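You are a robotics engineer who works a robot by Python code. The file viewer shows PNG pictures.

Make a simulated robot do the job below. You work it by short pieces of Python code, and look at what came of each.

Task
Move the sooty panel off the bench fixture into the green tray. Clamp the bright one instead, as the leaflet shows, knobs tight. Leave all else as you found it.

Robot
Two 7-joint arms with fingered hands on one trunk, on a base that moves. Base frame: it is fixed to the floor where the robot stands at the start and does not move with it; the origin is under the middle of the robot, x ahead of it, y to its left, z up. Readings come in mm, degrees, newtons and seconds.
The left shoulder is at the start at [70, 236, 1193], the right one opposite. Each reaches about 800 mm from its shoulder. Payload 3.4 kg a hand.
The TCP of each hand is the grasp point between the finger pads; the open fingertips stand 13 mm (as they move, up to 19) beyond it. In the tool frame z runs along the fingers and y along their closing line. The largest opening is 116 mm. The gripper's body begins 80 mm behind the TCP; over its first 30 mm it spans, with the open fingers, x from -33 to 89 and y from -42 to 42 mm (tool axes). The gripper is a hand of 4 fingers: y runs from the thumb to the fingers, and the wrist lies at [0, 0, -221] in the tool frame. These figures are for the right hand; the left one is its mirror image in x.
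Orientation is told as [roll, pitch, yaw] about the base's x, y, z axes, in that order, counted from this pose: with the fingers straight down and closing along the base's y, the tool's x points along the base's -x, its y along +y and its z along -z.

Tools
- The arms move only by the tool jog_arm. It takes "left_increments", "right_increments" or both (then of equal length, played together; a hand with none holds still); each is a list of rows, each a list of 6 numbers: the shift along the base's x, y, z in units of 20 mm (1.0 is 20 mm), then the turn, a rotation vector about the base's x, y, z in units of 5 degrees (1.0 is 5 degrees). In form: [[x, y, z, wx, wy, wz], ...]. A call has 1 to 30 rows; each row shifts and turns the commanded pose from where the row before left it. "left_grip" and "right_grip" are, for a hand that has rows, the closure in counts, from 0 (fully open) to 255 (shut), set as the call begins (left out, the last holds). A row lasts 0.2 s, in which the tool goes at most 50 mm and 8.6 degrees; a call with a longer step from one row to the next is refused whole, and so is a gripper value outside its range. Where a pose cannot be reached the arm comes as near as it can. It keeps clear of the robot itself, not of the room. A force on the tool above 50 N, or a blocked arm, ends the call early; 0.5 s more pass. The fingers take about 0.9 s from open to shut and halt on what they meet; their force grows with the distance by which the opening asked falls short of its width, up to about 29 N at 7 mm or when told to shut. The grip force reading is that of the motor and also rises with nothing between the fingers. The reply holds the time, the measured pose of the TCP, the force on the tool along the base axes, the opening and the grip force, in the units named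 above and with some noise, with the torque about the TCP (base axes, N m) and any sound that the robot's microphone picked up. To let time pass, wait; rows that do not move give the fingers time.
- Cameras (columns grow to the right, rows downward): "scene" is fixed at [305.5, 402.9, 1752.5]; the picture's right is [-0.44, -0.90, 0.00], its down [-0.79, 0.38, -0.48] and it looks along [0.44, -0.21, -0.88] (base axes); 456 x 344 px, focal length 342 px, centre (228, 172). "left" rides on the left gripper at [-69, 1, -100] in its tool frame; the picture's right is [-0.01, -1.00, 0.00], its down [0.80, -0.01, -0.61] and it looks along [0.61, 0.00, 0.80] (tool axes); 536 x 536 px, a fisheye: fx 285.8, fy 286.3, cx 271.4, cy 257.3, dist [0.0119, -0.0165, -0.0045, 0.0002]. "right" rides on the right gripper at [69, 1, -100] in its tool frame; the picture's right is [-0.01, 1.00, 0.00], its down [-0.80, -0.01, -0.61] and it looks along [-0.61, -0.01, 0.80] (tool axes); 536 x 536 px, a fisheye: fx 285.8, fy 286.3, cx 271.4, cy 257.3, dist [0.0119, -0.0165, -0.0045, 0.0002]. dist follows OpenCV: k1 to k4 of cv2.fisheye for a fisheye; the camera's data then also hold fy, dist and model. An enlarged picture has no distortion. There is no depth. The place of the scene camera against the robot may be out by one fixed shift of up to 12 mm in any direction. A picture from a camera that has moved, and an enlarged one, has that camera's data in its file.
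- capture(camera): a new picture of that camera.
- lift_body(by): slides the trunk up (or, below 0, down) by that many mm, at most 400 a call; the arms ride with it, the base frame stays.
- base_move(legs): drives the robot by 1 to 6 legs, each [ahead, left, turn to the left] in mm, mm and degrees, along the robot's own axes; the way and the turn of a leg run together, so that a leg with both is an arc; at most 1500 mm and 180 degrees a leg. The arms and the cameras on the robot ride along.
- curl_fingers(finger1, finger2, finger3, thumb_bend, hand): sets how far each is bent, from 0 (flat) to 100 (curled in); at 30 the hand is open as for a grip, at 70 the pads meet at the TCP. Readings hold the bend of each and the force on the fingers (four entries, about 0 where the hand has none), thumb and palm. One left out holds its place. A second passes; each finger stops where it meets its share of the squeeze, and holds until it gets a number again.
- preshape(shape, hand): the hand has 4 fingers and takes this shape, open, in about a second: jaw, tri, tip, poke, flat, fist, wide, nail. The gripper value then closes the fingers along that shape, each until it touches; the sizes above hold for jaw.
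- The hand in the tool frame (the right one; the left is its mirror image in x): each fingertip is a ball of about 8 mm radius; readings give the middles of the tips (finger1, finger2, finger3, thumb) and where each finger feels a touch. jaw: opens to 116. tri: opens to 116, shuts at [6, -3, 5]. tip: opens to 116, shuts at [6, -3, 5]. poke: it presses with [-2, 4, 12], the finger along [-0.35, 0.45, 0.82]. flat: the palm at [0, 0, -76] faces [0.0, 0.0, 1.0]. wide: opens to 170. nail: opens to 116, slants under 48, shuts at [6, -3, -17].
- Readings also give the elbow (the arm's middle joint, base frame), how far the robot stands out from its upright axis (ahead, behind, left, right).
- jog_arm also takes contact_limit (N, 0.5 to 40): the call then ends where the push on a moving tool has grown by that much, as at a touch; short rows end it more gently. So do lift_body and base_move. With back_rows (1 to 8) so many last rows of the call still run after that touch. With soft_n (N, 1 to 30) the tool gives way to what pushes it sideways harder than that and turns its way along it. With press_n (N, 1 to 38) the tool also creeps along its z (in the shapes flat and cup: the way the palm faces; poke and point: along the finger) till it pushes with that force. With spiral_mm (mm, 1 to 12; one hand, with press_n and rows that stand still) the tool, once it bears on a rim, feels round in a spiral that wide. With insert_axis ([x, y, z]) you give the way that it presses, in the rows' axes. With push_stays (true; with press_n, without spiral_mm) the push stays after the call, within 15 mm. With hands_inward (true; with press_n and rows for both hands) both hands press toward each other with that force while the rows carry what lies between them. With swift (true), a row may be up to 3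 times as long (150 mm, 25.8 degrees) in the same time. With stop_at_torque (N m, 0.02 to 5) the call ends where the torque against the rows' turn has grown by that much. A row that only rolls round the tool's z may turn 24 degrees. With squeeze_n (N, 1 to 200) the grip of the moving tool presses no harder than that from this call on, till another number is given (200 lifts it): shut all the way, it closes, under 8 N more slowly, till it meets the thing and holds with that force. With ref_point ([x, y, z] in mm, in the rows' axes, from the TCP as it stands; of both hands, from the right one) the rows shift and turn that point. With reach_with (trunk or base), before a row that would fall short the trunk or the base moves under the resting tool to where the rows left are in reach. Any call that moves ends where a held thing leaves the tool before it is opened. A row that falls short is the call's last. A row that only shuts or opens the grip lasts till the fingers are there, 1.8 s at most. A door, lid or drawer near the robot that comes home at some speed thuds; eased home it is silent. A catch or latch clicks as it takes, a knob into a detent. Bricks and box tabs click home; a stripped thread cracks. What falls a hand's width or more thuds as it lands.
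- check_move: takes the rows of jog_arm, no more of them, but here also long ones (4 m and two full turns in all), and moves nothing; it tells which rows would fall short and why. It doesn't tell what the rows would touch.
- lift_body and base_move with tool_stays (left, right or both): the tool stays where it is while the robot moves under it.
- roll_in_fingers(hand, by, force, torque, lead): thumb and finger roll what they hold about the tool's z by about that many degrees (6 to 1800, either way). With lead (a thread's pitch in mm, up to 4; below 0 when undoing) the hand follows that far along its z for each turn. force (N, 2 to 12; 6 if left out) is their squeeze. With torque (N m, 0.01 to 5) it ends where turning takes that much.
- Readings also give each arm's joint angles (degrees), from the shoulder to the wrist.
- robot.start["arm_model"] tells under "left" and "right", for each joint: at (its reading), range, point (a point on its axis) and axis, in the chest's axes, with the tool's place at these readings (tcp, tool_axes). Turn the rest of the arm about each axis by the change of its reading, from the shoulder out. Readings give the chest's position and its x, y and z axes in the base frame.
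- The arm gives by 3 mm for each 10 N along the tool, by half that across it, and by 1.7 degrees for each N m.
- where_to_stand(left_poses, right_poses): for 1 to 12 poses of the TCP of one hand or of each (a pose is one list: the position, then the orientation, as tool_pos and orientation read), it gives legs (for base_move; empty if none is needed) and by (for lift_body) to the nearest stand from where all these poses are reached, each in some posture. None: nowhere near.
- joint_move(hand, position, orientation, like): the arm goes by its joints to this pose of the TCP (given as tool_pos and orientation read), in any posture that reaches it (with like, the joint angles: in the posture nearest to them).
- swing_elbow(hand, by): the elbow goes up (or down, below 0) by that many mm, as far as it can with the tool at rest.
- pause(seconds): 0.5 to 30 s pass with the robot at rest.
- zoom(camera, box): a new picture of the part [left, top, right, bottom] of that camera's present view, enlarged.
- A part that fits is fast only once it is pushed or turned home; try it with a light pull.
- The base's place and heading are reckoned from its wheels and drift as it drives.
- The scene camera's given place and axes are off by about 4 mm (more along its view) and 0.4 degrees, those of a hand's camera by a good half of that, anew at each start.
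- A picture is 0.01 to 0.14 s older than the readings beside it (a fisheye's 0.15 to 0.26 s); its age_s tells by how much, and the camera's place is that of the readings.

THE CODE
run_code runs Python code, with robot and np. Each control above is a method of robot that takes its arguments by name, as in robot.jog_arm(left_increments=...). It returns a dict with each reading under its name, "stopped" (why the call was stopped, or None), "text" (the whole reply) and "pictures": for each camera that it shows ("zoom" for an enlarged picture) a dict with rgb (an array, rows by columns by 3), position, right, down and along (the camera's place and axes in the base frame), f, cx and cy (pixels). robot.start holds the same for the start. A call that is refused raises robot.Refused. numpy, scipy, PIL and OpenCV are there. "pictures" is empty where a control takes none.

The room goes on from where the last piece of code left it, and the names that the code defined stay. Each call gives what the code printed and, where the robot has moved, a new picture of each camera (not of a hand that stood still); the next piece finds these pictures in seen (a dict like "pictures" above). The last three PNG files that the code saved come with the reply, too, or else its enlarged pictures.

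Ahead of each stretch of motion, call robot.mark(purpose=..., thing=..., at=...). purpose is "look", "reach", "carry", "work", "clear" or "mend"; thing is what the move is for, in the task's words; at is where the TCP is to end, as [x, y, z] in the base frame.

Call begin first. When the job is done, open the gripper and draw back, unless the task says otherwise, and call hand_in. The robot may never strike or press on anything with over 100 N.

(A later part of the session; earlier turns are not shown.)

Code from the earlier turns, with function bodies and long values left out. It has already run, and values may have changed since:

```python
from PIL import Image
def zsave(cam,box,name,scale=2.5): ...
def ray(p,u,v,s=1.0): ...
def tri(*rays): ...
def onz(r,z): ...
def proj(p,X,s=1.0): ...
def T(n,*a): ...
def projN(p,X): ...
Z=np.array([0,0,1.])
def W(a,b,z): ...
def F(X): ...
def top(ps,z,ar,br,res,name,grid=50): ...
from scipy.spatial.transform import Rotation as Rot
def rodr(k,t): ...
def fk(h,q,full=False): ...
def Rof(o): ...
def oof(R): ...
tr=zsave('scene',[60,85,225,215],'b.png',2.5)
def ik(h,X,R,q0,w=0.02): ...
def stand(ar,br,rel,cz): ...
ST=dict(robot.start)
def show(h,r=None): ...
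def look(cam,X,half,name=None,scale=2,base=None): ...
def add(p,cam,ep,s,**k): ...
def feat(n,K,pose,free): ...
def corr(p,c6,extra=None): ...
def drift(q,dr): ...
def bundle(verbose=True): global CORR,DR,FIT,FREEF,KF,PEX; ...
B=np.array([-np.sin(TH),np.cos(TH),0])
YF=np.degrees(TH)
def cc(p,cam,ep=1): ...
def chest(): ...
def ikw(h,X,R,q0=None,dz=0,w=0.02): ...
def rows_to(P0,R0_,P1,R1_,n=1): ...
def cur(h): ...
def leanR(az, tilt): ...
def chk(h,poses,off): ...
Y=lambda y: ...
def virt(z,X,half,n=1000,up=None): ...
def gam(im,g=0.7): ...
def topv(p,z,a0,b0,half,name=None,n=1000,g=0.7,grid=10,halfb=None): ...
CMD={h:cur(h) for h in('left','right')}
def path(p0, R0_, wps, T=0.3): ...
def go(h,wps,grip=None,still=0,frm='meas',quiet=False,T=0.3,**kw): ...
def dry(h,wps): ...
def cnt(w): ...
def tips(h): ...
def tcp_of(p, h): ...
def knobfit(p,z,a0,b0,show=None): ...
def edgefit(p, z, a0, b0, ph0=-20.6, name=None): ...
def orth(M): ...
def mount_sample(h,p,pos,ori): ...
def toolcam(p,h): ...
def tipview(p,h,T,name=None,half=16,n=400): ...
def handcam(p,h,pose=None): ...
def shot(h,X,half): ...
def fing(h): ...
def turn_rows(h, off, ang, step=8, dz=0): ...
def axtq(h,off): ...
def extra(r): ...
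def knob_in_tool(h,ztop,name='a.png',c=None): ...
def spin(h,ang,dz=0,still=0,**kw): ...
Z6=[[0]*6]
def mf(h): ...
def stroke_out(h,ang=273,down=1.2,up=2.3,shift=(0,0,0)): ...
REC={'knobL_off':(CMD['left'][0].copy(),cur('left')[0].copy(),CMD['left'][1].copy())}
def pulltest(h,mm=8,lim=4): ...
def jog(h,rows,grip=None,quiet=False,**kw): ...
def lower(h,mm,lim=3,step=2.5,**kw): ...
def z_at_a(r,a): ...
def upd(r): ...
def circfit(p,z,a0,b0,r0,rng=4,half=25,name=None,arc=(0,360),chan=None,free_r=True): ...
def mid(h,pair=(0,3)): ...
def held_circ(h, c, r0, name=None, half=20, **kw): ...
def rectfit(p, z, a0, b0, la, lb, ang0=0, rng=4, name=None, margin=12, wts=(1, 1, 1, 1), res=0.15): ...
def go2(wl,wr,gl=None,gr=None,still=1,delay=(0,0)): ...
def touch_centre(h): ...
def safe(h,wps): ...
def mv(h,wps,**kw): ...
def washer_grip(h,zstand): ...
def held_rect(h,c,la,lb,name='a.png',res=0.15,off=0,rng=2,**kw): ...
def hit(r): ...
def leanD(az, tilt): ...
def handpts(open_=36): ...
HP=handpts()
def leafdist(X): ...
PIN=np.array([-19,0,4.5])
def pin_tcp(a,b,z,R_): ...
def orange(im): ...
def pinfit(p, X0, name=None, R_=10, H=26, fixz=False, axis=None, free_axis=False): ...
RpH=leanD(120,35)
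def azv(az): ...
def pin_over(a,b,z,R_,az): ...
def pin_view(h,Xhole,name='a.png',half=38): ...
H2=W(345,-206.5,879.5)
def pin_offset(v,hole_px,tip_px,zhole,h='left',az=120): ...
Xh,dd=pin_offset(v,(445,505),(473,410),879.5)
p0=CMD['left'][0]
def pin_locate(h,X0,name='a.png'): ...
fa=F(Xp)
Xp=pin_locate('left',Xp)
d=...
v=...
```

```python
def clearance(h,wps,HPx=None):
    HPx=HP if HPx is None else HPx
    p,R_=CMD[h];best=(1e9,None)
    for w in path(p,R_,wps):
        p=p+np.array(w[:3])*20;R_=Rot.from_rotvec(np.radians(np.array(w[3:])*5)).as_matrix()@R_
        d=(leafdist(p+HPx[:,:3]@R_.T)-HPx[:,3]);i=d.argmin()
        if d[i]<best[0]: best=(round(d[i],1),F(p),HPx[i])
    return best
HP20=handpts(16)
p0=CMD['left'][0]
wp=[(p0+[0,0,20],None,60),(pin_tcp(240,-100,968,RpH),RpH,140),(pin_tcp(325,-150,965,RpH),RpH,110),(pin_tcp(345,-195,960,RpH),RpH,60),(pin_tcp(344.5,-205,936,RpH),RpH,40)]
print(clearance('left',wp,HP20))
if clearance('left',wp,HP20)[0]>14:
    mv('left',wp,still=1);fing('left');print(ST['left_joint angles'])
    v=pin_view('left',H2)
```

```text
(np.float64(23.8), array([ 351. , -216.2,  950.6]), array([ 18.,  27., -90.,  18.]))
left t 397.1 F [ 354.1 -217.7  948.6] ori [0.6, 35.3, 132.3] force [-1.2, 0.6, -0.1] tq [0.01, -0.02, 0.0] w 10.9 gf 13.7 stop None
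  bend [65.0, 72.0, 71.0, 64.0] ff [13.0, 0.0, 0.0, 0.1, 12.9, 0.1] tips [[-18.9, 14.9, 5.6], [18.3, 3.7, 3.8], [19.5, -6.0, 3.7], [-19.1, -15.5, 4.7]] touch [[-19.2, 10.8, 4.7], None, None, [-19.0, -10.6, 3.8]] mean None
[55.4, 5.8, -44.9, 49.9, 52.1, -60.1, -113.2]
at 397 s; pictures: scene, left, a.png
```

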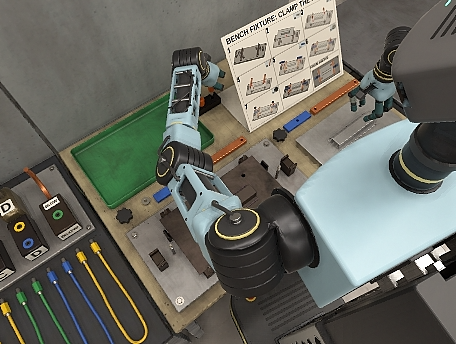

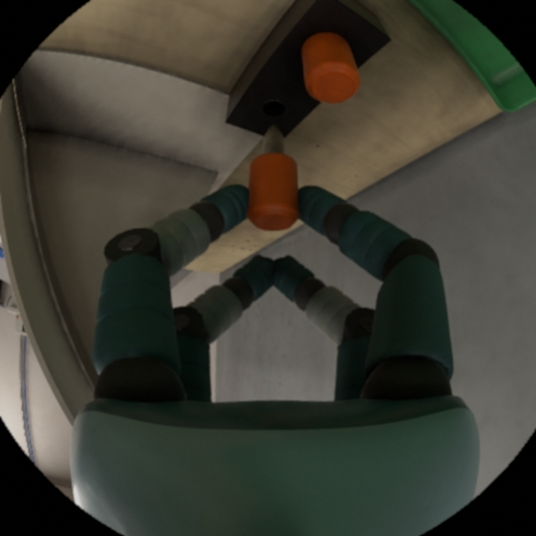

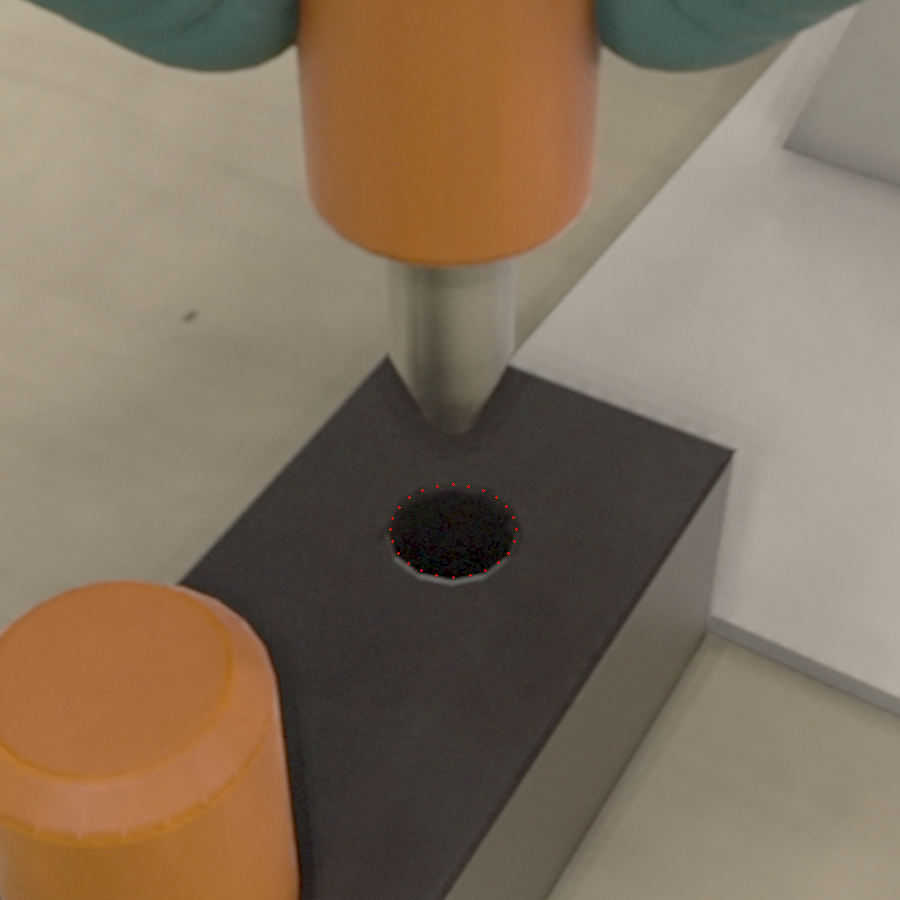

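```python
go('left',[(CMD['left'][0]-[0,0,8],None,25)],frm='cmd',quiet=True)
r=lower('left',36,4,2.5);fing('left')
zp=(cur('left')[0]+RpH@PIN)[2];print('pinch z',zp)
if r['stopped'] and zp<901:
    REC['H2']=(CMD['left'][0].copy(),RpH.copy())
    robot.mark(purpose='clear',thing='right locating pin',at=list(CMD['left'][0]+[0,0,45]))
    jog('left',Z6,grip=cnt(33),quiet=True)
    p=shot('left',W(345,-195,895),50);Image.fromarray(gam(virt(p,W(345,-195,895),45,n=700,up=Z),.6)).save('a.png')
    p0=CMD['left'][0];R=Y(YF-90)
    robot.mark(purpose='reach',thing='sooty panel',at=list(W(2,1,910)))
    wp=[(p0+[0,0,32]+4*azv(120),None,50),(pin_tcp(325,-150,950,RpH),RpH,90),(W(230,-50,975),leanD(170,15),130,41),(W(60,0,975),Y(YF-105),130,41),(W(2,1,950),R,80,35)]
    print(clearance('left',wp))
    mv('left',wp,still=1);print(ST['left_joint angles'],F(ST['left_elbow']))
    p=shot('left',W(2,-10,914),100);topv(p,914.5,2,0,50,'b.png',n=500,halfb=110)
```

```text
left t 401.5 F [ 355.8 -217.5  909.7] ori [0.6, 35.1, 132.4] force [0.7, 0.2, 2.2] tq [0.0, 0.0, -0.04] w 10.7 gf 13.9 stop stopped in row 15 (left hand): the force on the tool changed by as much as was asked; the commanded pose now lies on the row's line, as far along as the tool got
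   >> stopped in row 15 (left hand): the force on the tool changed by as much as was asked; the commanded pose now lies on the row's line, as far along as t
  bend [65.0, 72.0, 71.0, 64.0] ff [14.1, 0.0, 0.0, 0.0, 14.1, 0.0] tips [[-18.7, 13.9, 4.1], [18.3, 3.7, 3.8], [19.5, -6.0, 3.7], [-19.1, -15.5, 4.7]] touch [[-18.4, 9.6, 3.4], None, None, [-17.8, -11.1, 4.4]] mean None
pinch z 895.1158635100297
(np.float64(29.8), array([ 348.4, -211. ,  940.2]), array([ 18.,  27., -90.,  18.]))
left t 410.1 F [  6.4  -0.6 950. ] ori [0.6, 0.2, -77.5] force [-0.1, 0.3, 1.0] tq [0.01, 0.01, -0.01] w 33.7 gf 0.0 stop None
[27.2, 51.1, -54.8, 140.9, 52.2, -104.2, 85.1] [ -45.6  299.4 1117.8]
at 410 s; pictures: scene, left, a.png, b.png
```

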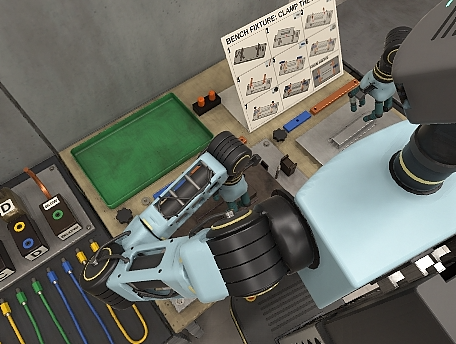

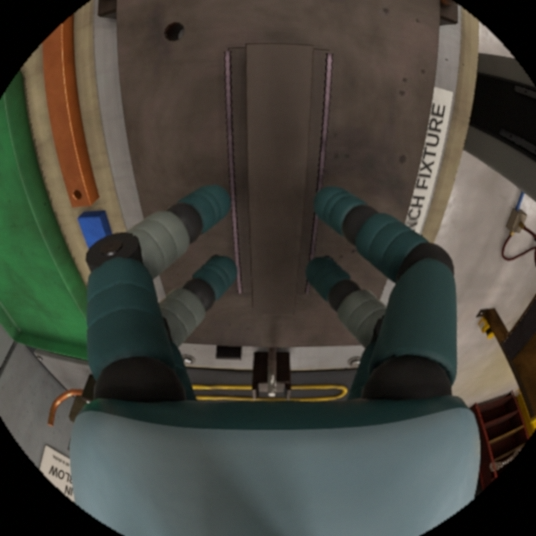

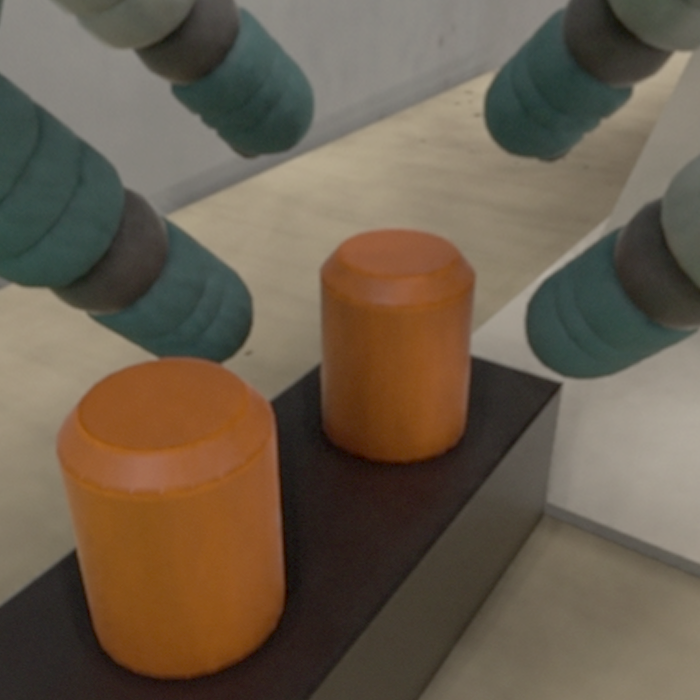

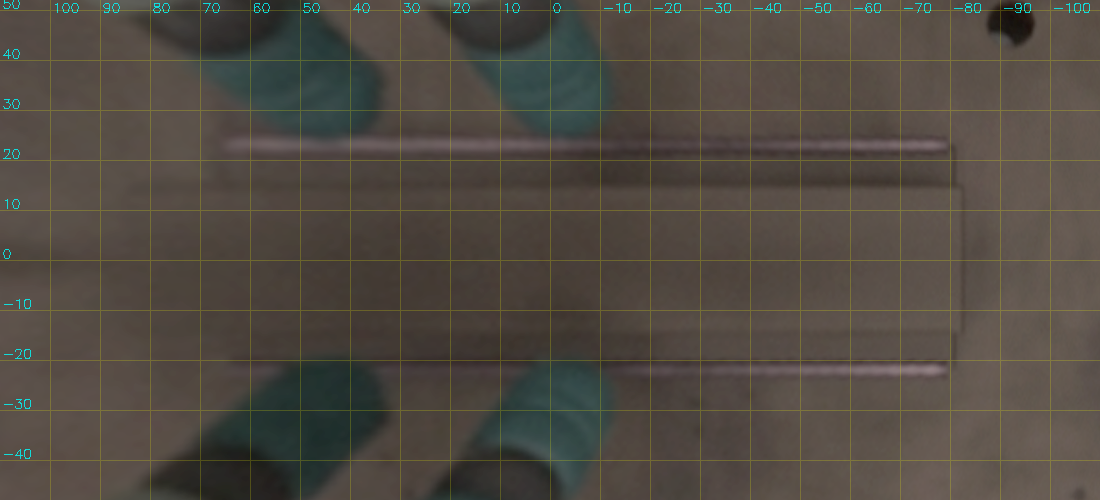

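```python
trc=cc(tr,'scene',0)
for z_ in(878,882): print([F(onz(ray(trc,u,v,2.5),z_)) for u,v in ((100,440),(345,796),(1038,340),(760,52))])
topv(trc,880,330,63,140,'c.png',n=560,halfb=210,grid=20)
go('left',[(W(0.5,1.5,930),R,50),(W(0.5,1.5,917),R,30)],frm='cmd',grip=cnt(41),quiet=True)
r=lower('left',7,4,2.3)
r=jog('left',Z6*7,grip=255,squeeze_n=200);fing('left')
REC['panel_sooty']=(CMD['left'][0].copy(),R.copy(),cur('left')[0].copy())
if all(k is not None for k in ST['left_touch']):
    robot.mark(purpose='carry',thing='sooty panel',at=list(W(332,64,873)))
    r=jog('left',[[0,0,0.12,0,0,0]]*4+Z6*2,contact_limit=25);fing('left')
    p=shot('left',W(2,-40,900),100);topv(p,903,2,-40,100,'b.png',n=700,halfb=110,grid=20)
```

```text
[array([439.5, 245.3, 878. ]), array([217.9, 244. , 878. ]), array([ 221.8, -117.8,  878. ]), array([ 445.6, -114.3,  878. ])]
[array([436.2, 245.2, 882. ]), array([215.6, 243.9, 882. ]), array([ 219.5, -116.3,  882. ]), array([ 442.2, -112.7,  882. ])]
left t 413.1 F [  3.5  -0.1 909.4] ori [0.6, 0.2, -77.6] force [0.4, -0.1, 0.0] tq [0.05, 0.01, -0.01] w 41.4 gf 0.0 stop None
left t 415.4 F [  4.    0.6 907.9] ori [0.5, 0.4, -77.7] force [-0.1, 0.5, -0.1] tq [0.07, -0.04, -0.01] w 26.6 gf 29.2 stop None
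  bend [61.0, 61.0, 62.0, 61.0] ff [27.0, 26.7, 27.3, 0.1, 27.0, 0.0] tips [[-18.9, 20.7, 3.9], [19.1, 19.9, 4.7], [18.8, -19.7, 3.9], [-18.3, -18.3, 3.6]] touch [[-19.8, 15.2, 5.4], [17.7, 15.6, 5.7], [19.4, -15.0, 4.9], [-17.9, -15.5, 4.7]] mean [-0.21, -0.08, 0.17]
left t 417.0 F [  4.4   1.3 919.4] ori [0.4, 0.2, -77.7] force [-0.7, 0.1, -10.6] tq [0.01, -0.03, 0.0] w 26.6 gf 29.3 stop None
  bend [61.0, 61.0, 62.0, 61.0] ff [26.6, 26.2, 26.3, 0.0, 26.5, 0.0] tips [[-18.9, 20.7, 3.9], [19.1, 19.9, 4.7], [18.8, -19.7, 3.9], [-18.3, -18.3, 3.6]] touch [[-19.1, 15.5, 4.7], [18.9, 15.7, 4.5], [19.7, -14.5, 4.6], [-19.0, -15.4, 3.4]] mean [-0.51, 0.42, -10.08]
at 417 s; pictures: scene, left, c.png, b.png
```

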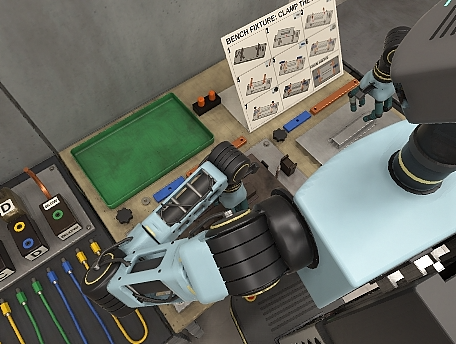

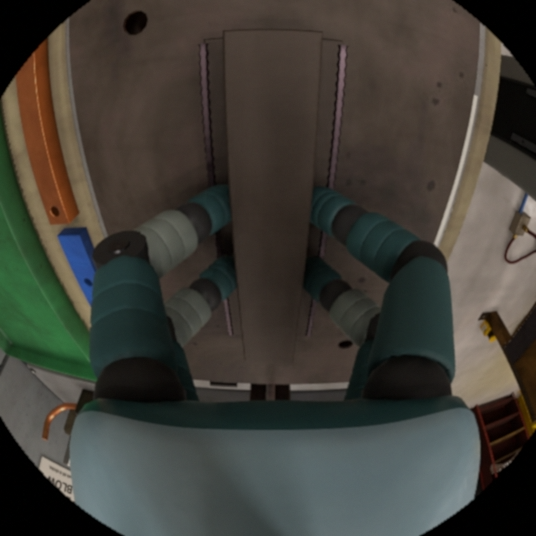

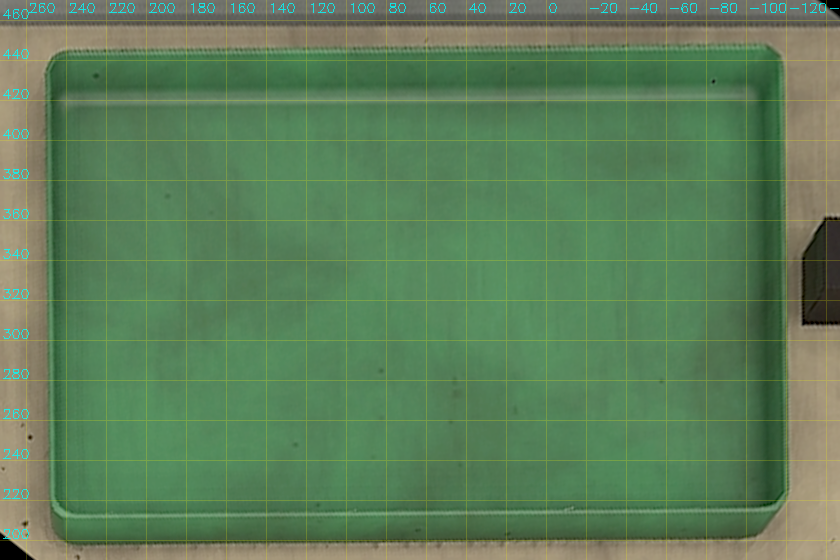

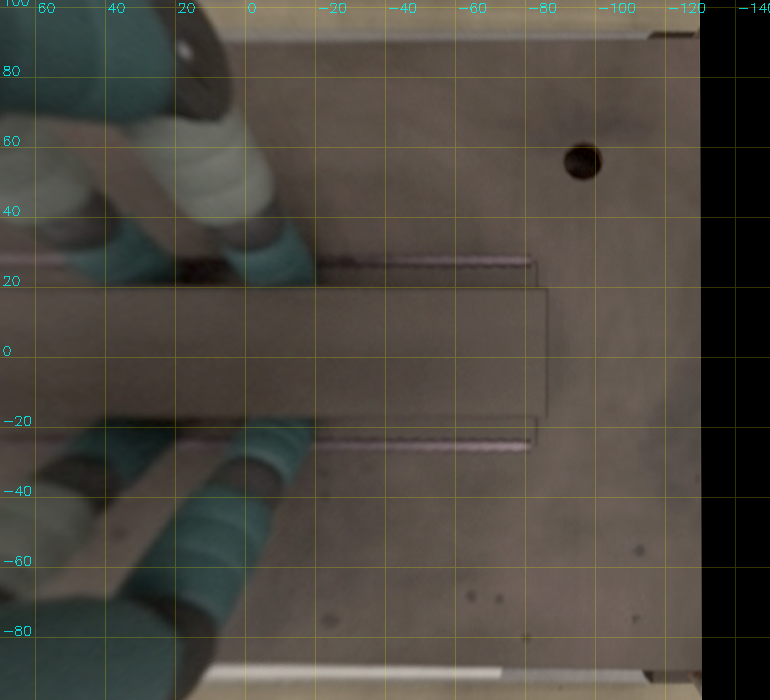

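```python
r=jog('left',[[0,0,0.2,0,0,0]]*8,contact_limit=10)
assert not r['stopped']
p0=CMD['left'][0];Rt=Y(YF-90-0.6)
mv('left',[(W(35,2,965),R,70),(W(230,8,965),R,130),(W(328,64,945),Rt,110),(W(328,64,915),Rt,50)],still=1);fing('left');print(ST['left_joint angles'])
z_=zsave('scene',[55,80,230,215],'a.png',2.2)
```

```text
left t 419.3 F [  3.5   0.1 953.3] ori [0.4, 0.2, -77.7] force [-0.2, -0.4, -10.8] tq [0.01, 0.02, 0.01] w 26.6 gf 29.2 stop None
left t 424.4 F [330.8  64.4 913.1] ori [0.6, 0.2, -78.0] force [-0.2, 0.7, -10.0] tq [0.03, 0.07, 0.0] w 26.5 gf 29.1 stop None
  bend [61.0, 61.0, 62.0, 61.0] ff [26.0, 26.1, 26.0, 0.0, 26.2, 0.0] tips [[-18.9, 20.7, 3.9], [19.1, 19.9, 4.7], [18.8, -19.7, 3.9], [-19.1, -18.8, 3.5]] touch [[-17.8, 16.9, 4.5], [19.2, 15.8, 4.8], [18.5, -14.6, 5.2], [-19.2, -15.1, 3.9]] mean None
[55.6, 30.1, -50.0, 58.1, 53.9, -89.9, 29.1]
at 424 s; pictures: scene, left, a.png
```

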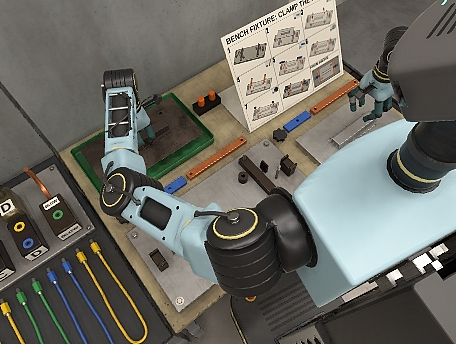

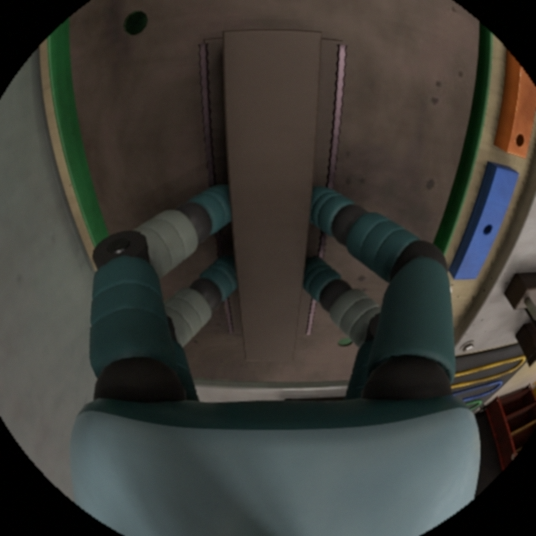

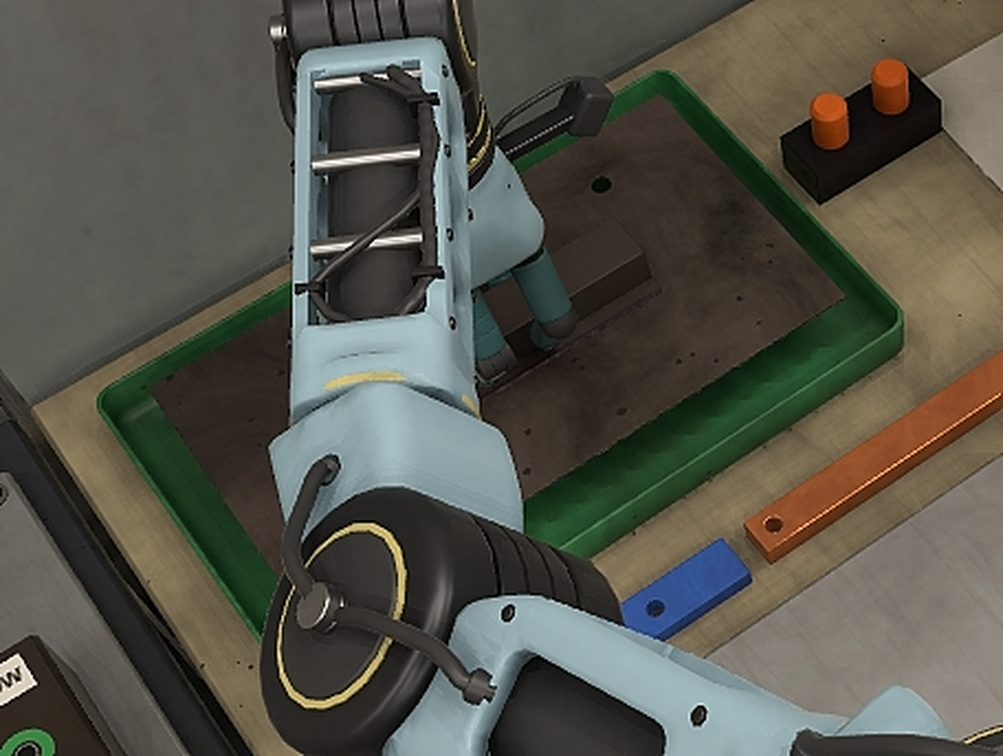

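```python
go('left',[(W(328,64,886),Rt,45)],frm='cmd',quiet=True,contact_limit=6)
r=lower('left',20,7,2)
if r['stopped'] and ST['left_tool_pos'][2]<880:
    robot.mark(purpose='clear',thing='sooty panel',at=list(W(55,222,1000)))
    jog('left',Z6,grip=cnt(46))
    p0=CMD['left'][0]
    mv('left',[(p0+[0,0,55],None,80),(W(210,150,985),Y(-170),130,41),(W(55,222,1000),Y(-265),130,41)],grip=None,still=1)
    print(ST['left_joint angles'],F(ST['left_elbow']))
    z_=zsave('scene',[55,80,230,215],'a.png',2.2)
    z2_=zsave('scene',[200,130,330,240],'b.png',2.2)
```

```text
left t 428.8 F [330.6  61.6 874.6] ori [0.6, 0.7, -78.0] force [0.7, -0.3, -7.0] tq [0.09, -0.03, -0.01] w 27.0 gf 29.1 stop stopped in row 10 (left hand): the force on the tool changed by as much as was asked; the commanded pose now lies on the row's line, as far along as the tool got
   >> stopped in row 10 (left hand): the force on the tool changed by as much as was asked; the commanded pose now lies on the row's line, as far along as t
left t 430.5 F [331.3  62.3 873.5] ori [0.2, 0.2, -78.6] force [-0.2, 0.1, -0.2] tq [0.0, 0.0, 0.0] w 45.5 gf 0.1 stop None
left t 436.5 F [ 57.  220.7 999.6] ori [0.3, -0.1, 94.9] force [-1.1, 0.0, -0.2] tq [-0.02, -0.01, -0.01] w 45.5 gf 0.0 stop None
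[34.6, 111.9, -55.3, 136.3, 89.7, -64.6, -144.8] [-161.8  388.8 1351.7]
at 437 s; pictures: scene, left, a.png, b.png
```

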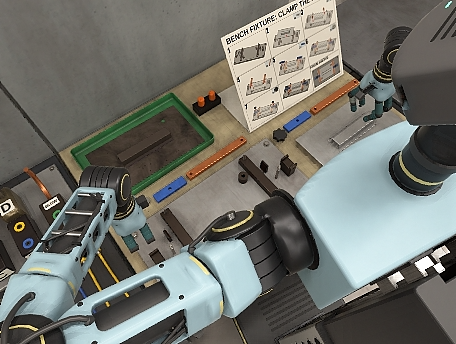

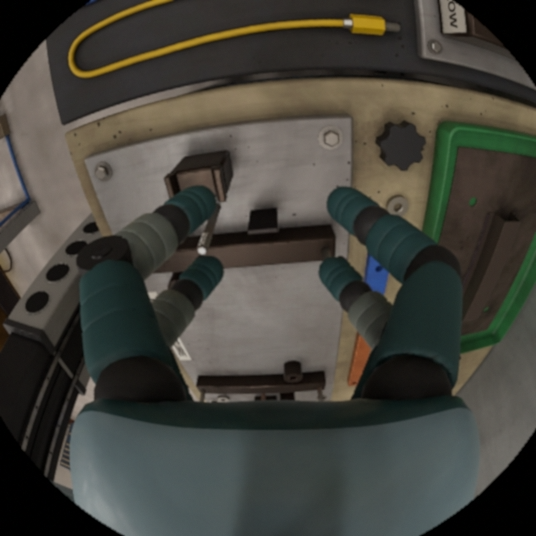

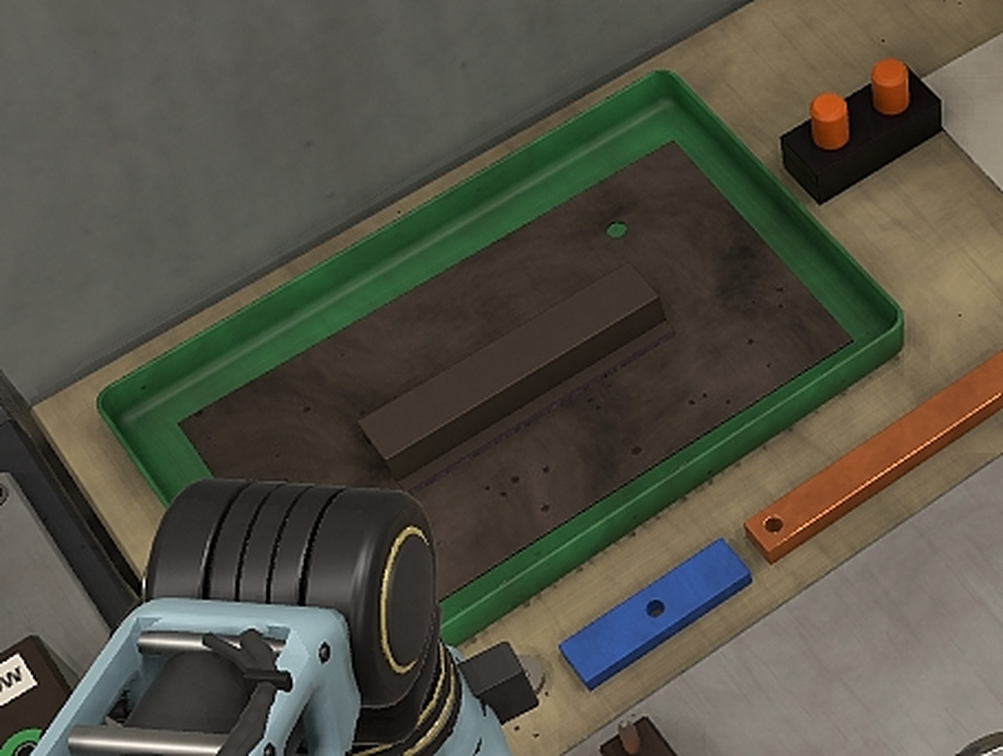

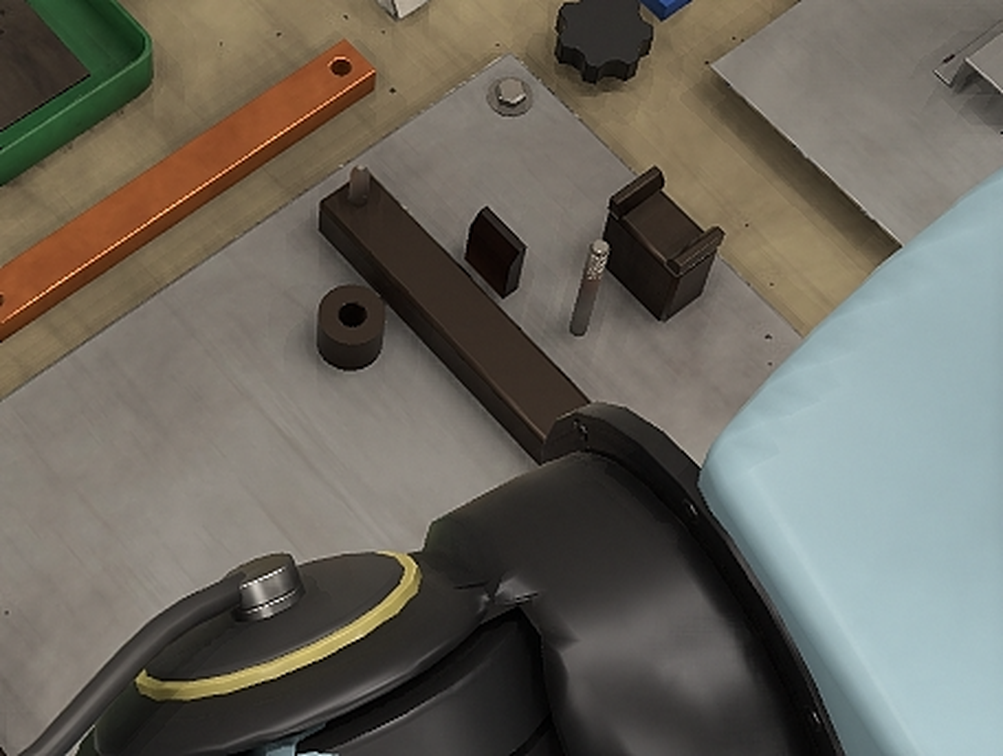

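```python
pb=shot('right',W(-28,-440,880),170)
topv(pb,873,-28,-470,110,'a.png',n=660,halfb=185,grid=20)
topv(pb,894.5,-28,-470,40,'b.png',n=400,halfb=110,grid=10)
pl_=shot('left',W(20,130,895),110);Image.fromarray(gam(virt(pl_,W(20,130,895),120,n=1000,up=-B))).save('c.png')
```

```text
at 437 s; pictures: a.png, b.png, c.png
```

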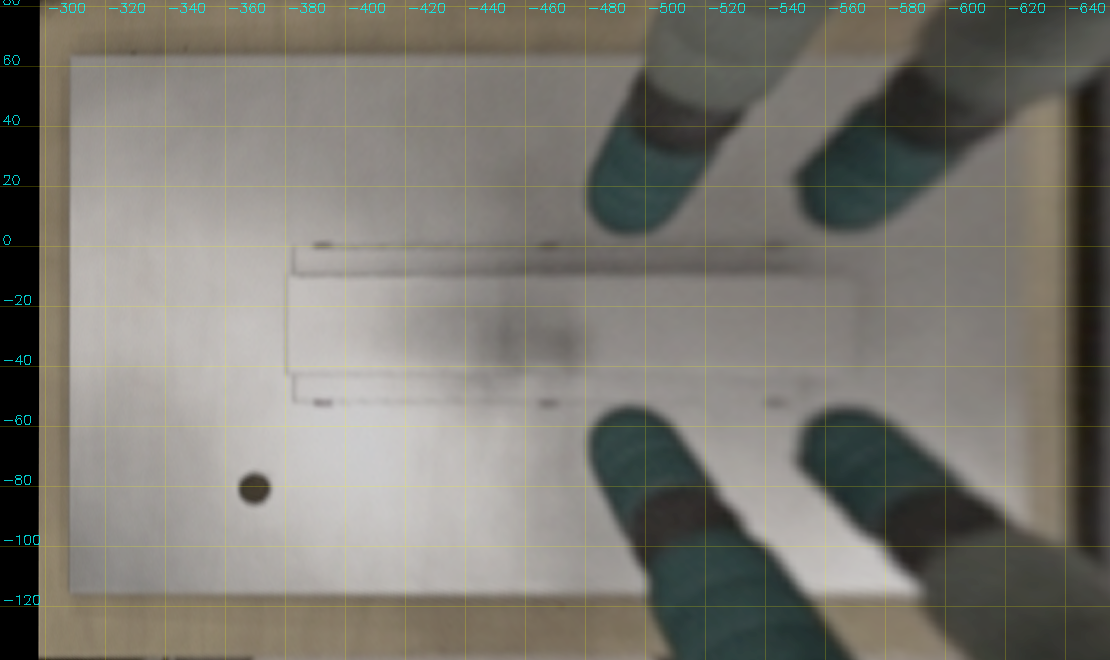

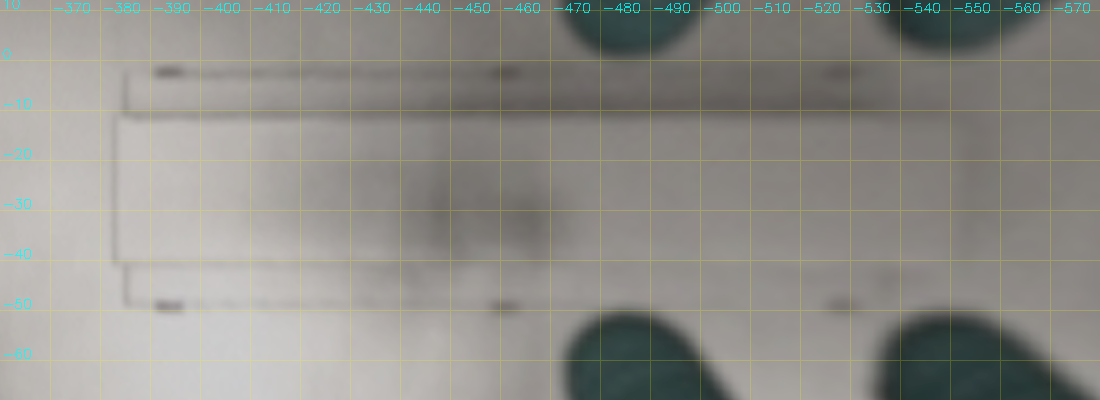

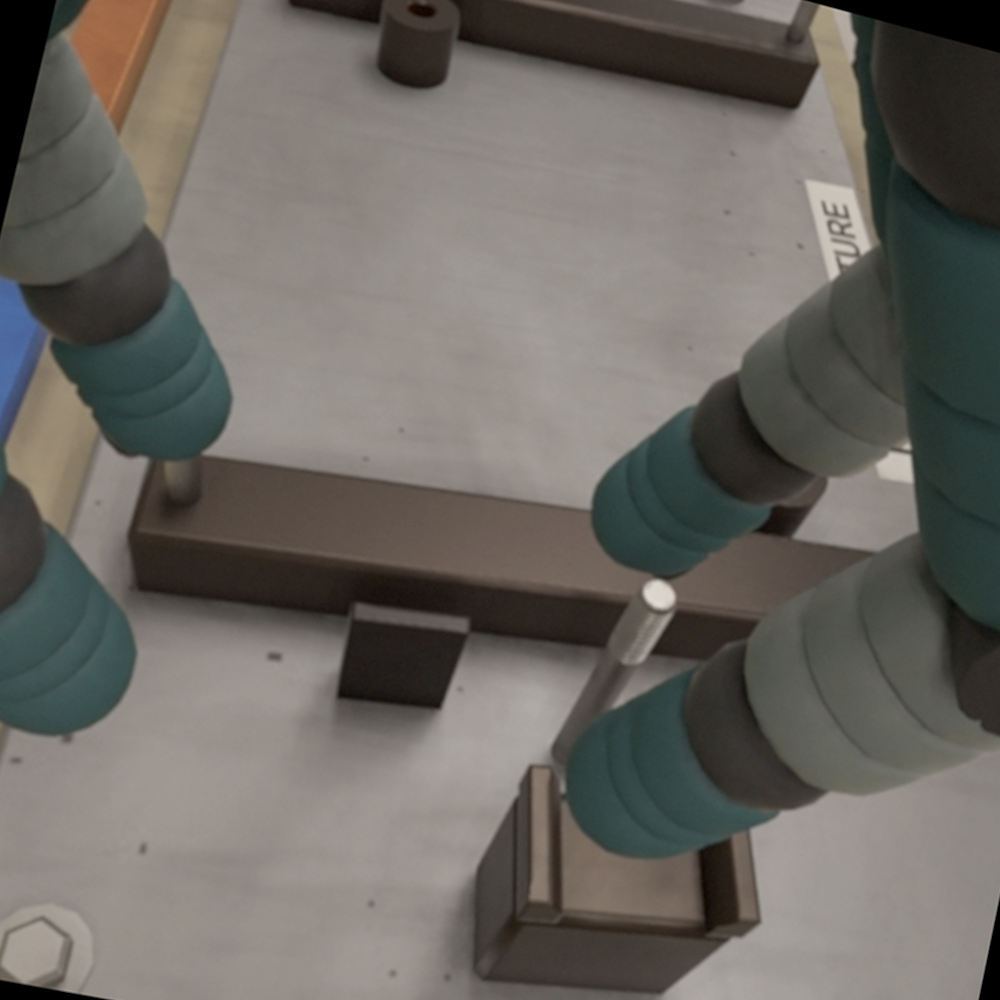

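```python
Rr=Y(YF-90)
robot.mark(purpose='reach',thing='bright panel',at=list(W(-26,-468,889)))
mv('right',[(W(-26,-468,930),Rr,80),(W(-26,-468,905),Rr,45)],grip=cnt(42),still=1)
pb=shot('right',W(-28,-430,880),110);topv(pb,873,-26,-430,100,'a.png',n=600,halfb=130,grid=20)
X=W(-81,-369.6,873);x,_=circfit(shot('right',X,20),873,-81,-369.6,5.5,half=15,name='b.png');print(x.tolist())
```

```text
right t 439.4 F [ -24.6 -470.7  903.1] ori [0.1, 0.1, -77.3] force [0.3, -0.1, -0.2] tq [0.03, 0.02, 0.0] w 42.0 gf 0.1 stop None
[-81.44, -368.96, 5.43]
at 439 s; pictures: scene, right, a.png, b.png
```

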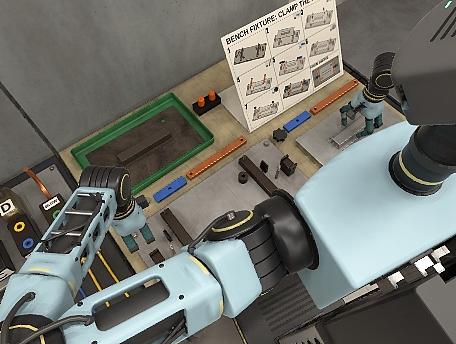

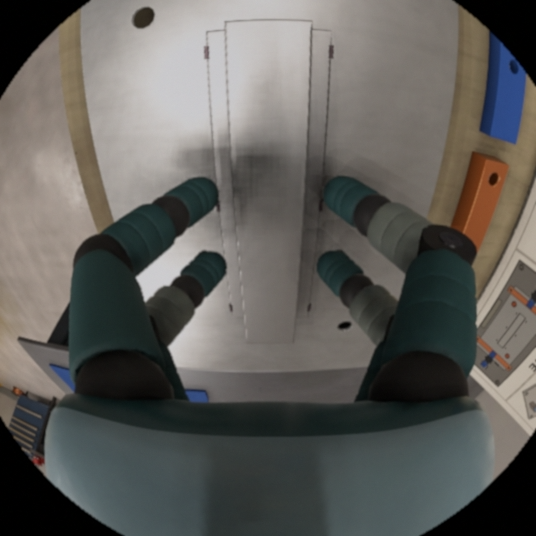

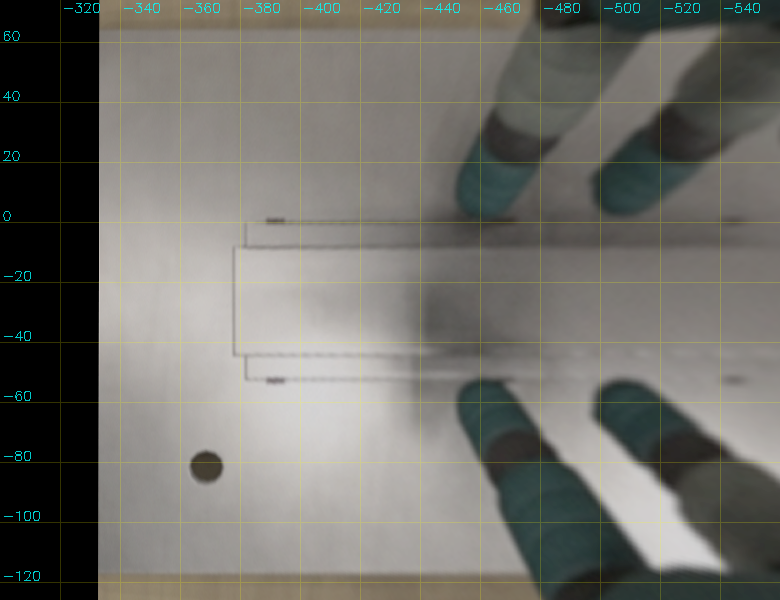

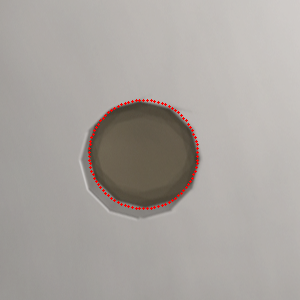

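```python
go('right',[(W(-26.3,-467.3,897),Rr,30)],frm='cmd',quiet=True)
r=lower('right',7,4,2.3)
r=jog('right',Z6*7,grip=255,squeeze_n=200);fing('right')
def panel_in_hand(h,zt,name='a.png'):
    # measure the held panel: edges and the near hole, in the tool frame
    Rt=cur(h)[1];c=CMD[h][0]+Rt@[0,0,zt];fa=F(c);sgn=1 if h=='right' else -1
    p=shot(h,c+sgn*55*B,110)
    x,X2=rectfit(p,c[2],fa[0],fa[1]+sgn*70,180,80,rng=2,wts=(1,1,0,0),res=0.25,name=name)
    Xh=W(fa[0]-55*sgn,fa[1]+98.3*sgn,X2[2]);fh=F(Xh);xh,_=circfit(shot(h,Xh,22),X2[2],fh[0],fh[1],5.5,half=12,rng=4)
    print('  hole',xh.tolist(),'z',X2[2].round(1),'-> centre',(xh[0]+55*sgn).round(1),(xh[1]-98.3*sgn).round(1),'cmd',F(CMD[h][0]));return x,X2,xh
panel_in_hand('right',16.5)
if all(k is not None for k in ST['right_touch']):
    robot.mark(purpose='carry',thing='bright panel',at=list(W(3,1,909)))
    r=jog('right',[[0,0,0.15,0,0,0]]*6+Z6*2,contact_limit=25);fing('right')
    panel_in_hand('right',16.5,'b.png')
```

```text
right t 441.7 F [ -24.4 -469.8  891.1] ori [0.1, 0.1, -77.3] force [-0.6, 0.0, -0.2] tq [0.01, -0.01, 0.0] w 42.0 gf 0.0 stop None
right t 443.7 F [ -24.3 -469.7  890.6] ori [0.2, 0.0, -77.3] force [-0.1, 0.0, -0.3] tq [-0.12, -0.04, -0.01] w 28.7 gf 28.9 stop None
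  bend [63.0, 63.0, 61.0, 59.0] ff [26.7, 26.3, 26.1, 0.0, 27.2, 0.1] tips [[19.4, 18.4, 4.6], [-19.3, 18.7, 4.7], [-18.4, -22.4, 4.1], [17.2, -20.8, 4.1]] touch [[19.0, 14.0, 3.4], [-19.2, 14.2, 3.8], [-19.2, -17.2, 4.7], [17.9, -16.8, 3.7]] mean [-0.35, -0.06, 0.18]
  rect [-27.367, -397.811, 0.0, 1.002] by size [ -27.4 -397.8  873.7] score 5.0
  hole [-82.37, -368.54, 5.67] z 873.7 -> centre -27.4 -466.8 cmd [ -26.3 -467.3  890. ]
right t 445.5 F [ -25.6 -470.8  906.8] ori [0.1, 0.2, -77.3] force [-0.1, 0.5, -9.7] tq [-0.02, -0.03, 0.02] w 28.7 gf 28.0 stop None
  bend [63.0, 63.0, 61.0, 59.0] ff [26.4, 25.3, 25.1, 0.0, 26.5, 0.0] tips [[19.4, 18.4, 4.6], [-19.3, 18.7, 4.7], [-18.4, -22.4, 4.1], [17.2, -20.8, 4.1]] touch [[18.3, 14.1, 3.3], [-19.5, 14.1, 3.8], [-19.4, -17.7, 5.3], [17.8, -17.1, 4.3]] mean [-0.41, 0.3, -10.31]
  rect [-27.769, -395.141, 0.111, 1.005] by size [ -27.8 -395.2  892.1] score 4.0
  hole [-82.67, -368.33, 5.73] z 892.1 -> centre -27.7 -466.6 cmd [ -26.3 -467.3  908. ]
at 446 s; pictures: scene, right, a.png, b.png
```

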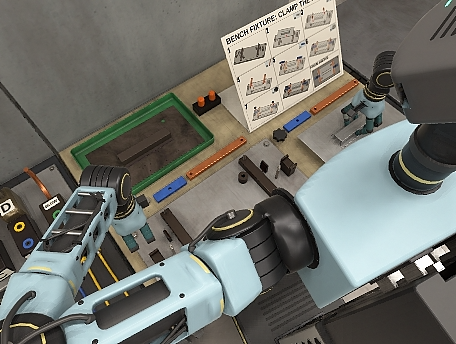

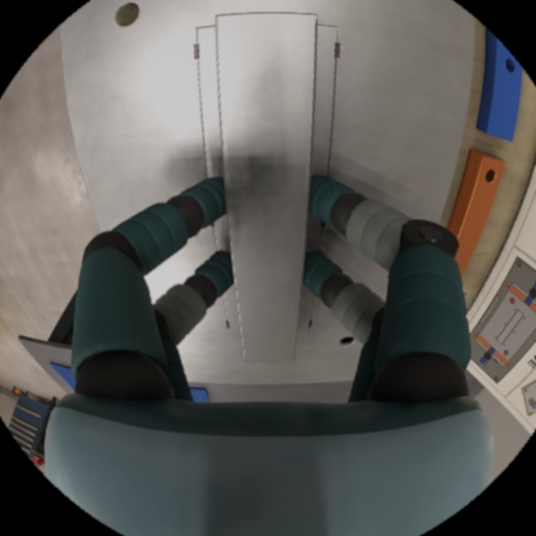

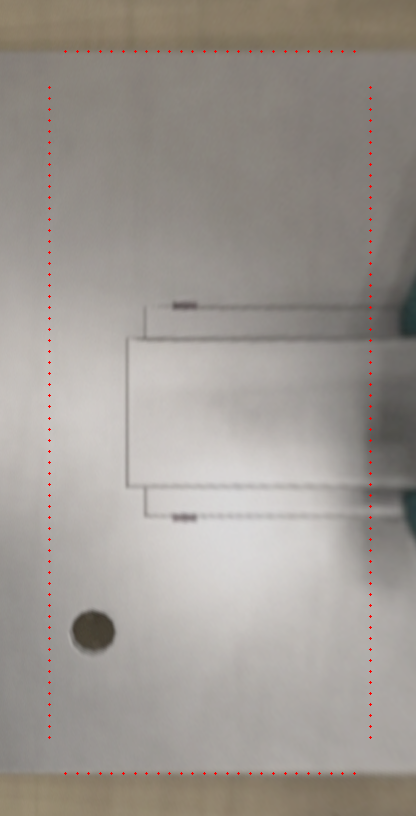

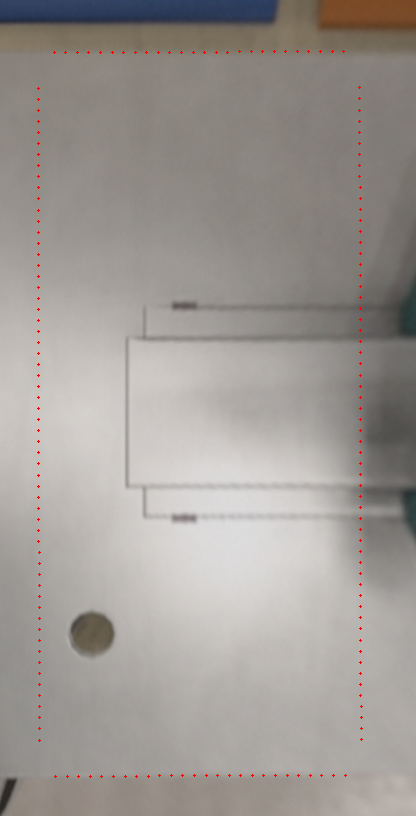

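```python
p0=CMD['right'][0]
wr=[(p0+[0,0,58],Rr,80),(W(0,-250,972),Rr,140),(W(4,0,968),Rr,130),(W(4,0.3,944),Rr,40)]
safe('right',wr)
go2([(CMD['left'][0],None,50)],wr,gl=0);fing('right');print(ST['right_joint angles'])
z2_=zsave('scene',[215,135,305,215],'b.png',2.2)
pl_=shot('left',W(10,130,915),120);Image.fromarray(gam(virt(pl_,W(10,130,915),125,n=1000,up=-B))).save('c.png')
```

```text
left t 452.1 F [ 58.8 220.4 998.2] ori [0.4, 0.0, 95.0] force [-0.1, -0.3, -0.8] tq [0.03, 0.06, 0.0] w 115.9 gf 0.1 stop None
right t 452.1 F [  6.2  -2.3 944.9] ori [0.1, 0.0, -77.3] force [0.5, -0.6, -11.2] tq [-0.01, -0.04, 0.02] w 28.5 gf 29.0 stop None
   >> left joints allow a turn about the tool's z of: [20.0, -310.0] | right joints allow a turn about the tool's z of: [90.0, -260.0]
  bend [63.0, 63.0, 61.0, 59.0] ff [25.2, 25.1, 24.8, 0.0, 25.5, 0.1] tips [[19.4, 18.4, 4.6], [-19.3, 18.7, 4.7], [-18.4, -22.4, 4.1], [17.2, -20.8, 4.1]] touch [[18.5, 13.8, 3.7], [-18.8, 13.4, 3.6], [-19.1, -17.0, 4.3], [19.0, -17.1, 3.9]] mean None
[64.2, -11.6, -91.4, 88.5, 64.2, -93.0, 87.2]
at 452 s; pictures: scene, right, left, b.png, c.png
```

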